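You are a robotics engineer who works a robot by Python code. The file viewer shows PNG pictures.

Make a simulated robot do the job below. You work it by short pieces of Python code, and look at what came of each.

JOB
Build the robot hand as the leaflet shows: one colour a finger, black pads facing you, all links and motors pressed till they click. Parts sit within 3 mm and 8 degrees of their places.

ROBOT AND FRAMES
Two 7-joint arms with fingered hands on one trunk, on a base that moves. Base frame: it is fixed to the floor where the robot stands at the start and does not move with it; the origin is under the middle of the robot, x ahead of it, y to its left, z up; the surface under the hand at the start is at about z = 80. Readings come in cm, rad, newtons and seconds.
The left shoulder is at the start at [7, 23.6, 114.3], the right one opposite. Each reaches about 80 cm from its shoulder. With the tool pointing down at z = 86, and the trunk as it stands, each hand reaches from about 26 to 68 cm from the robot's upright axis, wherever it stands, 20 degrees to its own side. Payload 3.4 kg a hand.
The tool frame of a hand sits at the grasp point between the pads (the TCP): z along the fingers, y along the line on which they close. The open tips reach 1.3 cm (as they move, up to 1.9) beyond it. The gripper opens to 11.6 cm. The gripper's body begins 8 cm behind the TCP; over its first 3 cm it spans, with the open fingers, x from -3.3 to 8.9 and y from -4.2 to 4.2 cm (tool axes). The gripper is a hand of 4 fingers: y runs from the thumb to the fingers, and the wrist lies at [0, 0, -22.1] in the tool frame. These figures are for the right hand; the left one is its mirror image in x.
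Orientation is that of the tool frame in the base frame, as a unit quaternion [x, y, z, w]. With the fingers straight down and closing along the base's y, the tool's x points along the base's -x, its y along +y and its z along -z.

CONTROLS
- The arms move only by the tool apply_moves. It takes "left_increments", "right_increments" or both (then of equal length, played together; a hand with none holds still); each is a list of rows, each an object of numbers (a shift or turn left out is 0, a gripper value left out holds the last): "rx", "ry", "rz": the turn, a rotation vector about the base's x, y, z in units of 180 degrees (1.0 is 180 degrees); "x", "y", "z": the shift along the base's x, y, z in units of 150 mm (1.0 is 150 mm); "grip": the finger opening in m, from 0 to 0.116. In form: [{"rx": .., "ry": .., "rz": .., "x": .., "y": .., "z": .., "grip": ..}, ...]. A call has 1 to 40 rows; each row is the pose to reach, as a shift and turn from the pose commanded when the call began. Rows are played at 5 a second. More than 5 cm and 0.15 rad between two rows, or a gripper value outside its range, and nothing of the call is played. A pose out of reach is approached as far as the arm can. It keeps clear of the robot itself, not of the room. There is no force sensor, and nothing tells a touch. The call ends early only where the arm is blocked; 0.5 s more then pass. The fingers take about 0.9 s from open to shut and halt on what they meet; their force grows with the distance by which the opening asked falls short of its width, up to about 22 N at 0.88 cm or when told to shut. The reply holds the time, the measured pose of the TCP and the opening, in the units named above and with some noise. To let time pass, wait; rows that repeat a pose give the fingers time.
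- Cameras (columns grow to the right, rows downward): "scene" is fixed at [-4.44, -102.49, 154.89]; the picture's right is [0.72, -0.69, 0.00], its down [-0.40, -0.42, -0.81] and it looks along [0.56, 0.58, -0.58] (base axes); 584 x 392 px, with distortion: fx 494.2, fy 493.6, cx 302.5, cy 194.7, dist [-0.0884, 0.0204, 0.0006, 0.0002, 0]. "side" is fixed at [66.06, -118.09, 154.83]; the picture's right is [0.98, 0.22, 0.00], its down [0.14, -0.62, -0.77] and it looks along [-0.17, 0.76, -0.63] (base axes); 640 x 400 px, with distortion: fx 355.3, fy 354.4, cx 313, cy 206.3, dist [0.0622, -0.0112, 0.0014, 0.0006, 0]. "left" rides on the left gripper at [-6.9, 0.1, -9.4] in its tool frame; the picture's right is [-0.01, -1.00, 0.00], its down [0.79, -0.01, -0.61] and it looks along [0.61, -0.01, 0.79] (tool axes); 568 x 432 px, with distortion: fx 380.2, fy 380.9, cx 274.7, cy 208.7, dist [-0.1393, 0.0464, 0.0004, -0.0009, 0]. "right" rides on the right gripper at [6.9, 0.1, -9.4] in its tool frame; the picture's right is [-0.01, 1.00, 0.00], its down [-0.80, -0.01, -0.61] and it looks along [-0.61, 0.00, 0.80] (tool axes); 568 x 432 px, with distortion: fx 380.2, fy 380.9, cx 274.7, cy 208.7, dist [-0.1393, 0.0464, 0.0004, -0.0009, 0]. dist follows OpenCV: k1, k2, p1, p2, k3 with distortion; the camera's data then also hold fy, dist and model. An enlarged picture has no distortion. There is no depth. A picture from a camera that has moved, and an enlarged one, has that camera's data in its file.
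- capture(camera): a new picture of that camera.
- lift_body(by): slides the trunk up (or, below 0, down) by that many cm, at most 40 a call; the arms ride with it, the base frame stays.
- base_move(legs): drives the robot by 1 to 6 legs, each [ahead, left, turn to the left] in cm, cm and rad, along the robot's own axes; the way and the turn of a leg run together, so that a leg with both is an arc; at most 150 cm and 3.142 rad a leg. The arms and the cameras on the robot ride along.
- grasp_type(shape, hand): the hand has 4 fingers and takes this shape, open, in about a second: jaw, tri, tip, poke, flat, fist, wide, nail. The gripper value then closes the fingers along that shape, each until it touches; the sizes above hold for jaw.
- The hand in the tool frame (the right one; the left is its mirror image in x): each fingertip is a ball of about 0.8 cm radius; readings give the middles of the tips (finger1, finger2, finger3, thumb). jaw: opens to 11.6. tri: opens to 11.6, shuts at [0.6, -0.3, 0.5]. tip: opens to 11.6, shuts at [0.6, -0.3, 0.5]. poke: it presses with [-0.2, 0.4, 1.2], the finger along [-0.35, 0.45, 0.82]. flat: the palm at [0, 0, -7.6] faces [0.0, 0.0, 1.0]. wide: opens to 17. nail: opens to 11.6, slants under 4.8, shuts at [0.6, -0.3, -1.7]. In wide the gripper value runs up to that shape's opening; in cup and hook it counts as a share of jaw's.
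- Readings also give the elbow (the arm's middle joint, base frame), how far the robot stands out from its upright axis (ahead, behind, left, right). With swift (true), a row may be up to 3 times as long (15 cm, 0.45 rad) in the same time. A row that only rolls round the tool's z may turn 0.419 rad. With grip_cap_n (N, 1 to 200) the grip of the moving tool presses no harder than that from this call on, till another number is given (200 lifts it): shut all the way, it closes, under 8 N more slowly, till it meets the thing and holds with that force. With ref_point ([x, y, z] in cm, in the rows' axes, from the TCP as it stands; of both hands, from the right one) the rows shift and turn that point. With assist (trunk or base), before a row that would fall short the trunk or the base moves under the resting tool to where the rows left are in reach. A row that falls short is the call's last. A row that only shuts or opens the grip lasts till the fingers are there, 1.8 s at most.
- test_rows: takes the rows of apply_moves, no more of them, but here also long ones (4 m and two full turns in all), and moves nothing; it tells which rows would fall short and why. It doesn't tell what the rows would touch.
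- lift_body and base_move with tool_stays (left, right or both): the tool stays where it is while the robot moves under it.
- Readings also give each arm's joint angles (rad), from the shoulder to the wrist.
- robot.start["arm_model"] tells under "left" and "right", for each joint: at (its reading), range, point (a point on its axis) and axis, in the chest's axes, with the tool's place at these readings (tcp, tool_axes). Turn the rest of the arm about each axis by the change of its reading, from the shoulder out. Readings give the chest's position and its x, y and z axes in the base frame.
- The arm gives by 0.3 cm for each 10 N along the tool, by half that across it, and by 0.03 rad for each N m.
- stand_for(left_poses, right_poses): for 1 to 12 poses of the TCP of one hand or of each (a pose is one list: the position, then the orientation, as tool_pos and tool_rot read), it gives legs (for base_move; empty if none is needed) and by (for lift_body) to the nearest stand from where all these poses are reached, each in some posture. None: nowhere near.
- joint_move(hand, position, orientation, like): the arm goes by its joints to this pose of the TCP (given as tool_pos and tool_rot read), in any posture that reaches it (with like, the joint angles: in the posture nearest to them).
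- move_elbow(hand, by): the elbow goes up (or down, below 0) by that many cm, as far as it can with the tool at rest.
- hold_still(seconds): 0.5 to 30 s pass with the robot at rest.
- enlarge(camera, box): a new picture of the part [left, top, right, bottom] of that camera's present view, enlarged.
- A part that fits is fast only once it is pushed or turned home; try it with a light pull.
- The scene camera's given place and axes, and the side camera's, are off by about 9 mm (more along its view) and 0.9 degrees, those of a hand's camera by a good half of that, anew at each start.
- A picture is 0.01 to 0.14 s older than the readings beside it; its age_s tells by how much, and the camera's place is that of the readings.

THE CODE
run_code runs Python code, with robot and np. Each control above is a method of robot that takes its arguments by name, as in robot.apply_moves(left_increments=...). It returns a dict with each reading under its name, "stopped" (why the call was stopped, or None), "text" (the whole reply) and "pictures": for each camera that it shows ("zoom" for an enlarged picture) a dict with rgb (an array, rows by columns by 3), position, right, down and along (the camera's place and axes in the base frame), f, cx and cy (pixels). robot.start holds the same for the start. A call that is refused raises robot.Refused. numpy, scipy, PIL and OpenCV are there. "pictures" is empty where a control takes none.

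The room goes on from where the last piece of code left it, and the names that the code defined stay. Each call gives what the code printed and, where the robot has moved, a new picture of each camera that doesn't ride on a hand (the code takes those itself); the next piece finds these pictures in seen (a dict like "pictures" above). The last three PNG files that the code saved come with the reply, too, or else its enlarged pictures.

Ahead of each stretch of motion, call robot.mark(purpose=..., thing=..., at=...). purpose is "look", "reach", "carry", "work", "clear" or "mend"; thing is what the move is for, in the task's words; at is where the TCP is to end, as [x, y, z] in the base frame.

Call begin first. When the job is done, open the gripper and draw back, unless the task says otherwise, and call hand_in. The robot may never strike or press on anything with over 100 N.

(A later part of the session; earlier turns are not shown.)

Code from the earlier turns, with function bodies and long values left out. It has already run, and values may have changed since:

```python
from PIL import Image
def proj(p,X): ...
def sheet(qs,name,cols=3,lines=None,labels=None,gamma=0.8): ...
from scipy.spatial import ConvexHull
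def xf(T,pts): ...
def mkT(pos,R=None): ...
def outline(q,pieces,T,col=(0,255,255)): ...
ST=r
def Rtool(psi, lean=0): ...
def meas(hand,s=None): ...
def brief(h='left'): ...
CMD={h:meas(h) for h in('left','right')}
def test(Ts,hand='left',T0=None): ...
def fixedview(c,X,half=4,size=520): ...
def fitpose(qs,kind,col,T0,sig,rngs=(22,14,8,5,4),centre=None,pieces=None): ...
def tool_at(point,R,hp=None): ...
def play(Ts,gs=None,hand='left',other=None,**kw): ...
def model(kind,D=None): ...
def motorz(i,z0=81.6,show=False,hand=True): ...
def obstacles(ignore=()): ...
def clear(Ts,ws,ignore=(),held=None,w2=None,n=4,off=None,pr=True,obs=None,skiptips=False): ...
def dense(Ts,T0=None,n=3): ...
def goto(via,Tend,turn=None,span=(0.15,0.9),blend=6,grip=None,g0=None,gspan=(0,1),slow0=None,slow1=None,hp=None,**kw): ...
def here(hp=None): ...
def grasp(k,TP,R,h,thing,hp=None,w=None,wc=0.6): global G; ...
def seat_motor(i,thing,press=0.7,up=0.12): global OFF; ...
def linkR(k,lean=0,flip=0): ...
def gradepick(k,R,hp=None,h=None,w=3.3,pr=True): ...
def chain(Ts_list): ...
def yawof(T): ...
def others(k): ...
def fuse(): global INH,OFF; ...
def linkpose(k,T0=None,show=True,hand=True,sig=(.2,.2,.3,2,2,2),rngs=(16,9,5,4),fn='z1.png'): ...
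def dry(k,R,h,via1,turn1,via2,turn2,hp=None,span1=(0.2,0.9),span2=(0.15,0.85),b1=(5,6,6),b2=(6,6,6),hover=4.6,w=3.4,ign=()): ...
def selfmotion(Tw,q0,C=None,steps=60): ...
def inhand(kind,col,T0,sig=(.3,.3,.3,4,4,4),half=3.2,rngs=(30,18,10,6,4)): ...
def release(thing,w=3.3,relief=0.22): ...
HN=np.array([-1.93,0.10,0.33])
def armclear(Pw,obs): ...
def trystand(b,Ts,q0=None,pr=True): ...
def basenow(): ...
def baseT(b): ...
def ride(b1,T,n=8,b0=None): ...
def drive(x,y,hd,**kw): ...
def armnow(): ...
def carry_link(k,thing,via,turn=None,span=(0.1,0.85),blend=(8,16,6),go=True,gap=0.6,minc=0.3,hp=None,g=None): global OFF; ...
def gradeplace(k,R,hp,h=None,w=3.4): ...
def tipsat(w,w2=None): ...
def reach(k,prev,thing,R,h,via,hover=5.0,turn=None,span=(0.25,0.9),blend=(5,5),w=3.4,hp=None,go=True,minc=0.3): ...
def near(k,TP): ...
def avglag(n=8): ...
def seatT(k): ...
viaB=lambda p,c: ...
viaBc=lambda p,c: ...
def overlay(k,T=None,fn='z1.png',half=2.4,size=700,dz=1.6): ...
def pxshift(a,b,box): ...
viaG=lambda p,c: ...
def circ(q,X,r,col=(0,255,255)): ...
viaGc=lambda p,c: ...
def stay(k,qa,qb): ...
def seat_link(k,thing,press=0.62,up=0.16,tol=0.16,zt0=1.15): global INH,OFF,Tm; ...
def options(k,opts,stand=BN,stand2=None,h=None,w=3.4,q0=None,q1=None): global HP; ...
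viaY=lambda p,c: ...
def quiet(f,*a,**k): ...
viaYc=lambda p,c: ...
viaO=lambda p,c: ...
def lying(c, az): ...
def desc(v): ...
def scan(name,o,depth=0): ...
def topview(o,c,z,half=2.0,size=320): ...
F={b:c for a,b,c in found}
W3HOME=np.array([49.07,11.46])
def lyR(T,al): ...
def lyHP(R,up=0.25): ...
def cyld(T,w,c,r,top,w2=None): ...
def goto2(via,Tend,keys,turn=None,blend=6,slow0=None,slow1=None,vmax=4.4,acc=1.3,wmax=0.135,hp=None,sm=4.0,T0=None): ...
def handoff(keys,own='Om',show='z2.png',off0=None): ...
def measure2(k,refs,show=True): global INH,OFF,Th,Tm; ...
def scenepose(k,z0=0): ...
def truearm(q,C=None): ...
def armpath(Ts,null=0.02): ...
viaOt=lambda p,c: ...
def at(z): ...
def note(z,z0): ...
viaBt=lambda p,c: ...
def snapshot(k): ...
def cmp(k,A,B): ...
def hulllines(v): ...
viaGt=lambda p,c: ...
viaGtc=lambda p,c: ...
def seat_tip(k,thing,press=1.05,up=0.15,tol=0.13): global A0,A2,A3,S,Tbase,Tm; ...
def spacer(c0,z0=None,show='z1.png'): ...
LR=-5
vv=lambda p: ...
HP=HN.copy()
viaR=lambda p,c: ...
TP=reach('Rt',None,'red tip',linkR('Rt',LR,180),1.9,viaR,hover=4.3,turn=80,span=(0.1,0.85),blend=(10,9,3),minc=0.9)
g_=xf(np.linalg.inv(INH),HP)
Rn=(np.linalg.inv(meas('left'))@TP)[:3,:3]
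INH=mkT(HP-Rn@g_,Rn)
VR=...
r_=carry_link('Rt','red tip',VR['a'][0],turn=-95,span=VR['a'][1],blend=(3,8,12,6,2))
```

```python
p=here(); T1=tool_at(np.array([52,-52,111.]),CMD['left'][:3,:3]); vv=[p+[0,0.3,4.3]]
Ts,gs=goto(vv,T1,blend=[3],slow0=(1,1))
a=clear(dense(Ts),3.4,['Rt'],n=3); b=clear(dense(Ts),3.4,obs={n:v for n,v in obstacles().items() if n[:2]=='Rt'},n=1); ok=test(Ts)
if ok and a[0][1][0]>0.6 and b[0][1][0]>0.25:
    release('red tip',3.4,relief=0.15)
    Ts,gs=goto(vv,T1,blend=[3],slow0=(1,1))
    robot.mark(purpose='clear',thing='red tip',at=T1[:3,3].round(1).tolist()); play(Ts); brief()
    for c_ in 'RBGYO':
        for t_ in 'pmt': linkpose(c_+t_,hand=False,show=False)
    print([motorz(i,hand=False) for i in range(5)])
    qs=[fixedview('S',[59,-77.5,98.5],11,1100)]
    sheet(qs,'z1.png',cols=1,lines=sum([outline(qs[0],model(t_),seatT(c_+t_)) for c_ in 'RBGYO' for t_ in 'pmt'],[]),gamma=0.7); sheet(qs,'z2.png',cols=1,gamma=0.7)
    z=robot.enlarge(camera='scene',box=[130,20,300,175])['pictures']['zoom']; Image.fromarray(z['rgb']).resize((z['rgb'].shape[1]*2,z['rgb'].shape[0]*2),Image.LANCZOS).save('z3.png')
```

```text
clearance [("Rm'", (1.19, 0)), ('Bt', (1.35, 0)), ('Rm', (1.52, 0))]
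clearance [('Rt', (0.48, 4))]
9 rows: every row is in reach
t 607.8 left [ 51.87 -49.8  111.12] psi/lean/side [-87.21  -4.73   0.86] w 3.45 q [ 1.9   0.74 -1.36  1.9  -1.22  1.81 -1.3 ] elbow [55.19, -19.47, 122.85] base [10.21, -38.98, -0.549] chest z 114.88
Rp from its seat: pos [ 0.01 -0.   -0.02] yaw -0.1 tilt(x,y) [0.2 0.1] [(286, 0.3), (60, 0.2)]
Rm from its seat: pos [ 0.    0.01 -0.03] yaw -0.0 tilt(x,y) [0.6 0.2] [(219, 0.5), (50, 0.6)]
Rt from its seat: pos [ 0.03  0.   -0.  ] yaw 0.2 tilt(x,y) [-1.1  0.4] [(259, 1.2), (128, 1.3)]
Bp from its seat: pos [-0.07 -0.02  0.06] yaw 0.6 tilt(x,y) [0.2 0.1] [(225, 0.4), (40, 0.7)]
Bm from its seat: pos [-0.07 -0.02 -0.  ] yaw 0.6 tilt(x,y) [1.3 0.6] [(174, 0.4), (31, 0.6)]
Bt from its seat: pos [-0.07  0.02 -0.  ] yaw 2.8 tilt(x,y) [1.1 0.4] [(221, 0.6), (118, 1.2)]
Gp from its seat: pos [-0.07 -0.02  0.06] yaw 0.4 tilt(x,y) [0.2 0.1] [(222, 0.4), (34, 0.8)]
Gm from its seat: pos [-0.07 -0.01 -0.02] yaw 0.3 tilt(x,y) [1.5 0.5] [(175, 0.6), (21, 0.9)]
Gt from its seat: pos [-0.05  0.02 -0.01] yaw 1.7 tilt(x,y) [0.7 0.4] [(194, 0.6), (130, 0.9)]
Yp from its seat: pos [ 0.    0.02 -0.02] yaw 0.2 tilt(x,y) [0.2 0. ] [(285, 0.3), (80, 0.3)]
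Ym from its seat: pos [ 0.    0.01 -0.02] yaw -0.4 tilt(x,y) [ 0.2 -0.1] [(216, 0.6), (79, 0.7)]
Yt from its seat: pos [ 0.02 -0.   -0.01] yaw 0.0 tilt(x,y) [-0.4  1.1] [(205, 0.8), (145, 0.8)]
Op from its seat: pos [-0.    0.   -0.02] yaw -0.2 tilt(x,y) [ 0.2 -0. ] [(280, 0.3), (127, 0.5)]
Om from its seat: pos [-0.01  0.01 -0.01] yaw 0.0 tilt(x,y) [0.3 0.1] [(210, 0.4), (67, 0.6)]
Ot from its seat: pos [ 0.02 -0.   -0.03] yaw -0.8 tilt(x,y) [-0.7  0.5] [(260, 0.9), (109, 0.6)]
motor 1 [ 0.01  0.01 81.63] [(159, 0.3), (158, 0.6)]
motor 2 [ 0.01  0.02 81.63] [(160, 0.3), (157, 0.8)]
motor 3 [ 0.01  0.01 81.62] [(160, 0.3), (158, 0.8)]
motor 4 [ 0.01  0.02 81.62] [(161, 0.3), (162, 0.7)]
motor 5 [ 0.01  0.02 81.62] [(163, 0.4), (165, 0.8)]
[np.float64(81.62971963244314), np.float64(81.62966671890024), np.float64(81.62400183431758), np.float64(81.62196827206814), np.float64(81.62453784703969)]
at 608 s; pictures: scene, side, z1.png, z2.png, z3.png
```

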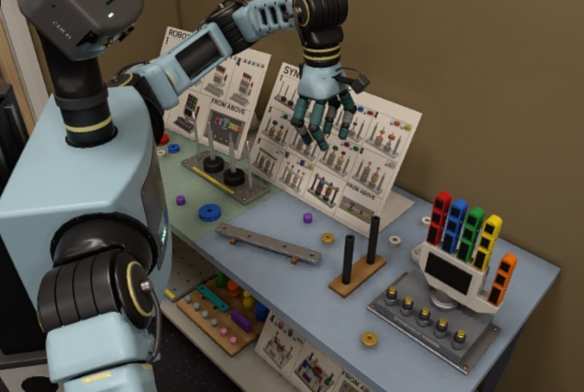

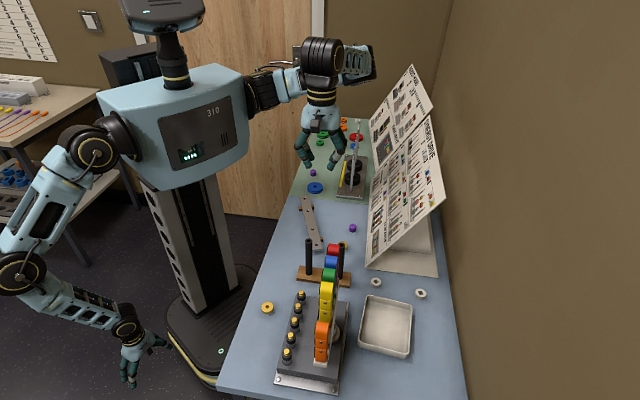

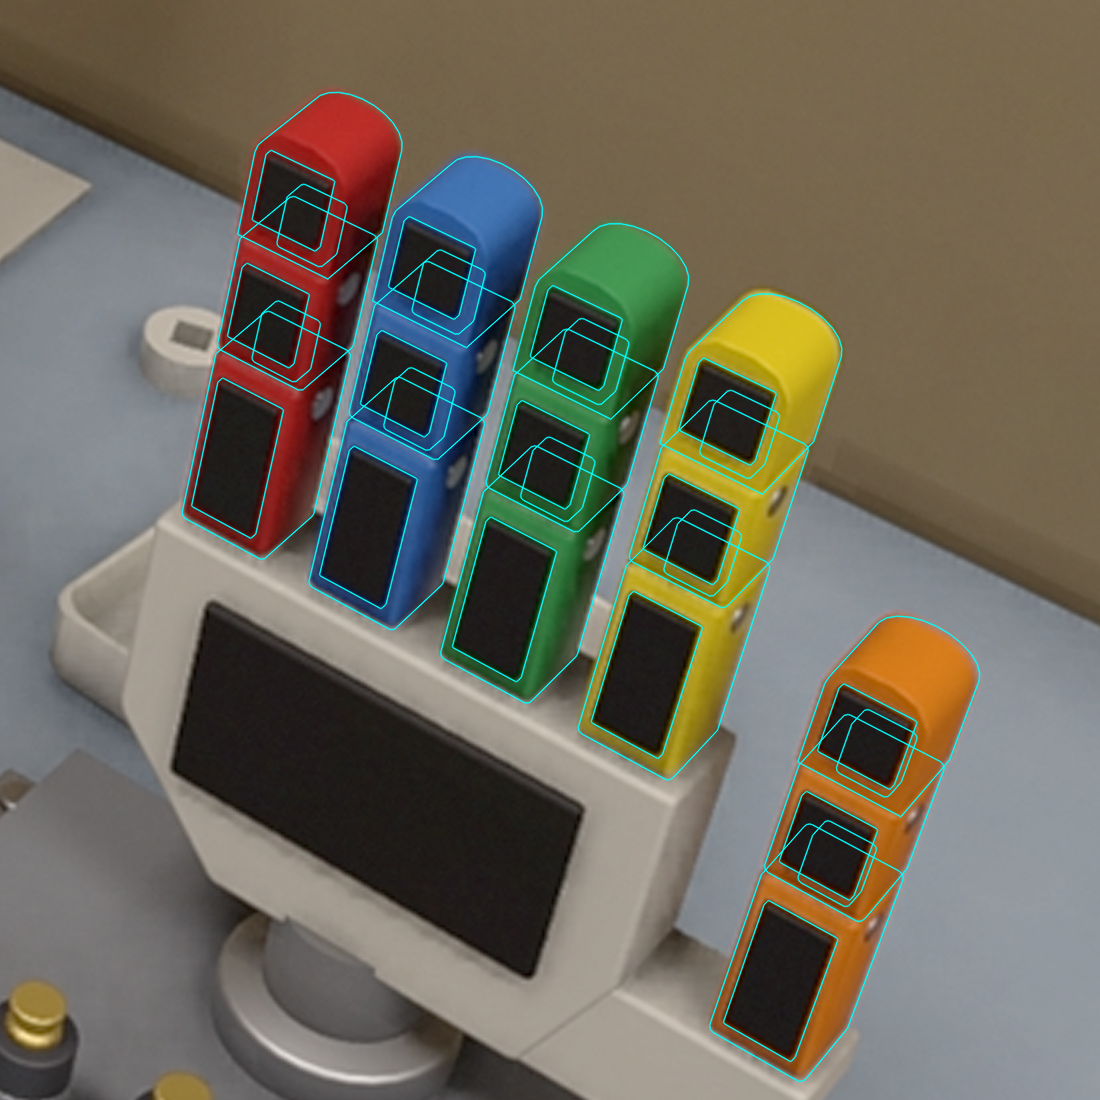

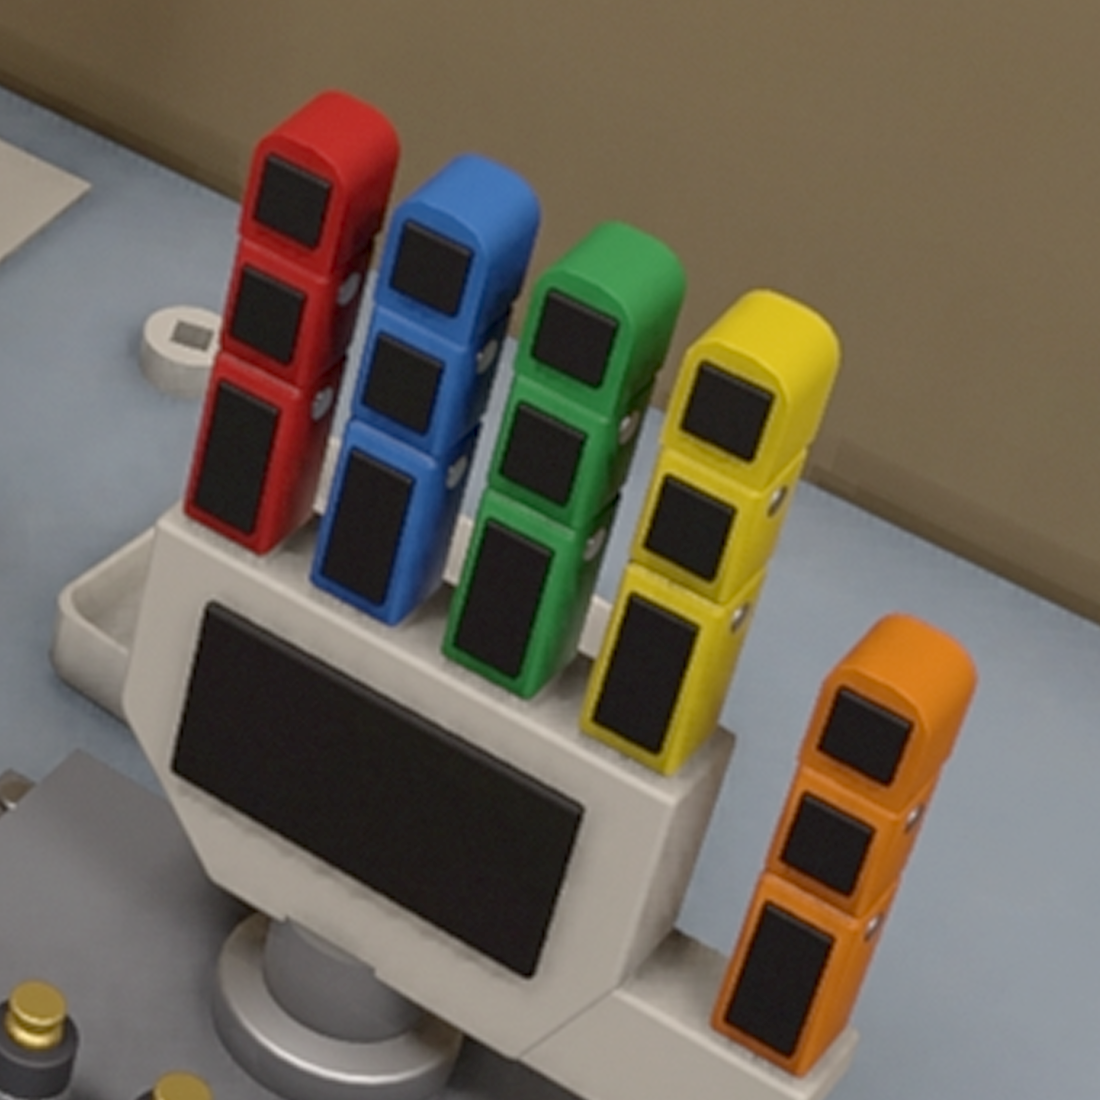

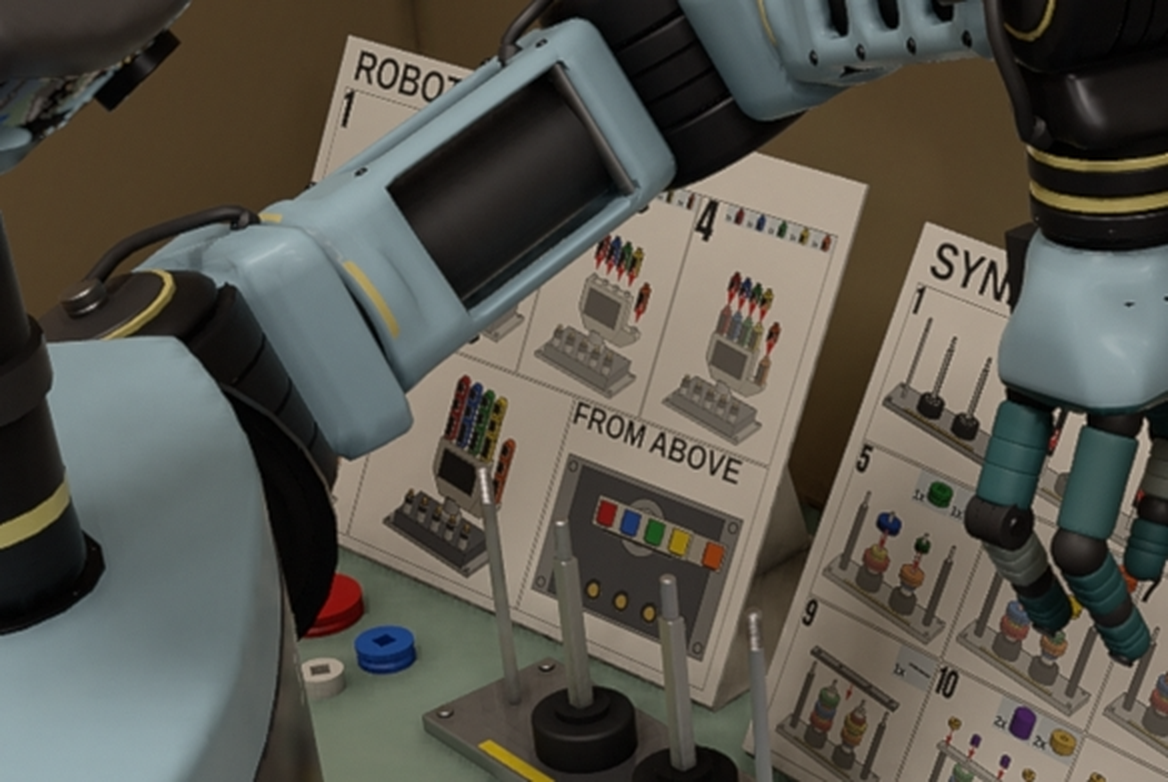

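```python
for c_ in 'RBGYO':
    o=[]
    for t_ in 'pmt':
        k=c_+t_; S=seatT(k); Xc=xf(S,np.array([0,0,2.0])); q=fixedview('S',Xc,3.4,520); q['_occ']=[ConvexHull(proj(q,b)).equations for b in others(k) if (b.mean(0)-Xc)@q['along']<0]
        T,im=fitpose([q],t_,c_,S,[.002,.2,.3,.1,.1,.1],(12,7,4,4)); o.append((np.linalg.inv(S)@T)[1:3,3].round(2).tolist())
    print(c_,o)
qn=fixedview('S',[*W3HOME,81],3,600)
im=np.hstack([topview(F['S_'],W3HOME,81.3,size=400),topview(qn,W3HOME,81.3,size=400)]); Image.fromarray(im).save('z1.png')
a=Image.fromarray(robot.start['pictures']['side']['rgb']).crop((210,100,480,400)).resize((720,800),Image.LANCZOS)
b=Image.fromarray(robot.capture(camera='side')['pictures']['side']['rgb']).crop((210,100,480,400)).resize((720,800),Image.LANCZOS)
im=Image.new('RGB',(1440,800)); im.paste(a,(0,0)); im.paste(b,(720,0)); im.save('z2.png')
a=Image.fromarray(robot.start['pictures']['scene']['rgb']).crop((140,20,584,392)).resize((800,670),Image.LANCZOS)
b=Image.fromarray(robot.capture(camera='scene')['pictures']['scene']['rgb']).crop((140,20,584,392)).resize((800,670),Image.LANCZOS)
im=Image.new('RGB',(1600,670)); im.paste(a,(0,0)); im.paste(b,(800,0)); im.save('z3.png')
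```

```text
R [[-0.01, -0.0], [0.0, -0.0], [-0.0, -0.03]]
B [[0.0, -0.01], [-0.0, -0.0], [0.0, -0.04]]
G [[0.01, -0.01], [0.0, -0.02], [0.02, -0.04]]
Y [[0.01, -0.02], [0.01, -0.01], [0.0, -0.02]]
O [[0.0, -0.01], [0.01, -0.01], [0.02, -0.03]]
at 608 s; pictures: z1.png, z2.png, z3.png
```

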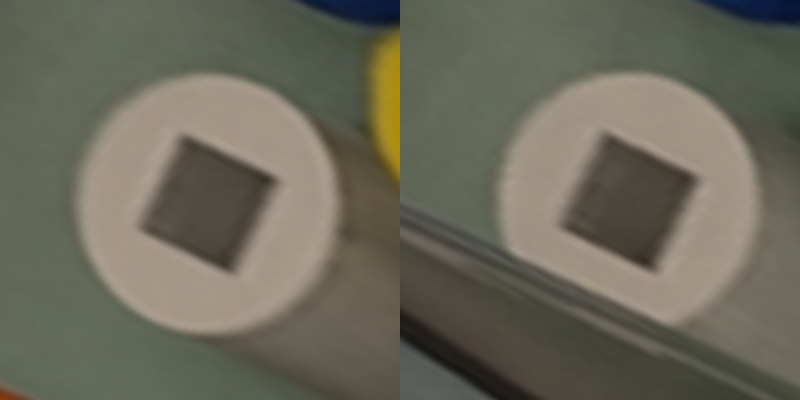

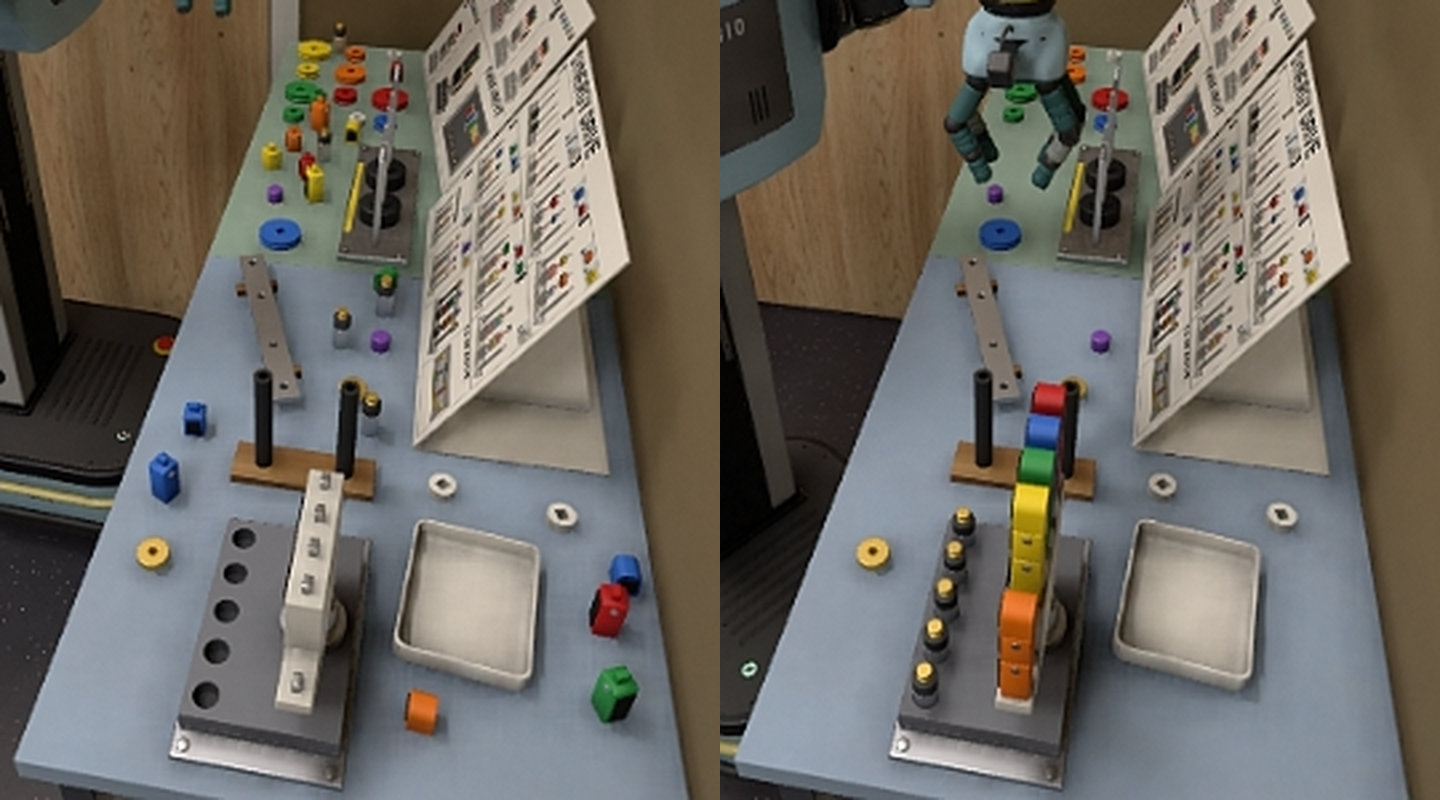

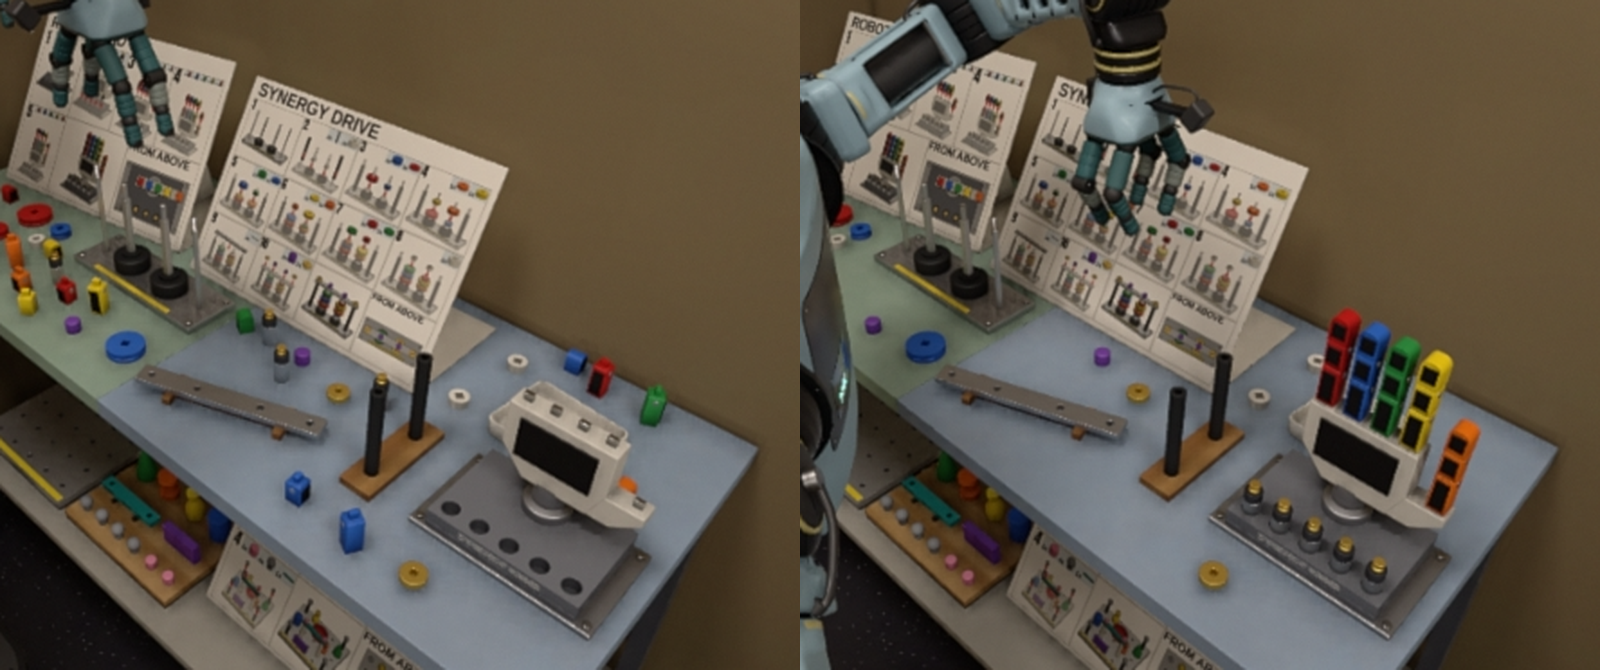

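Request:
hand_in()

```text
Handed in.
```

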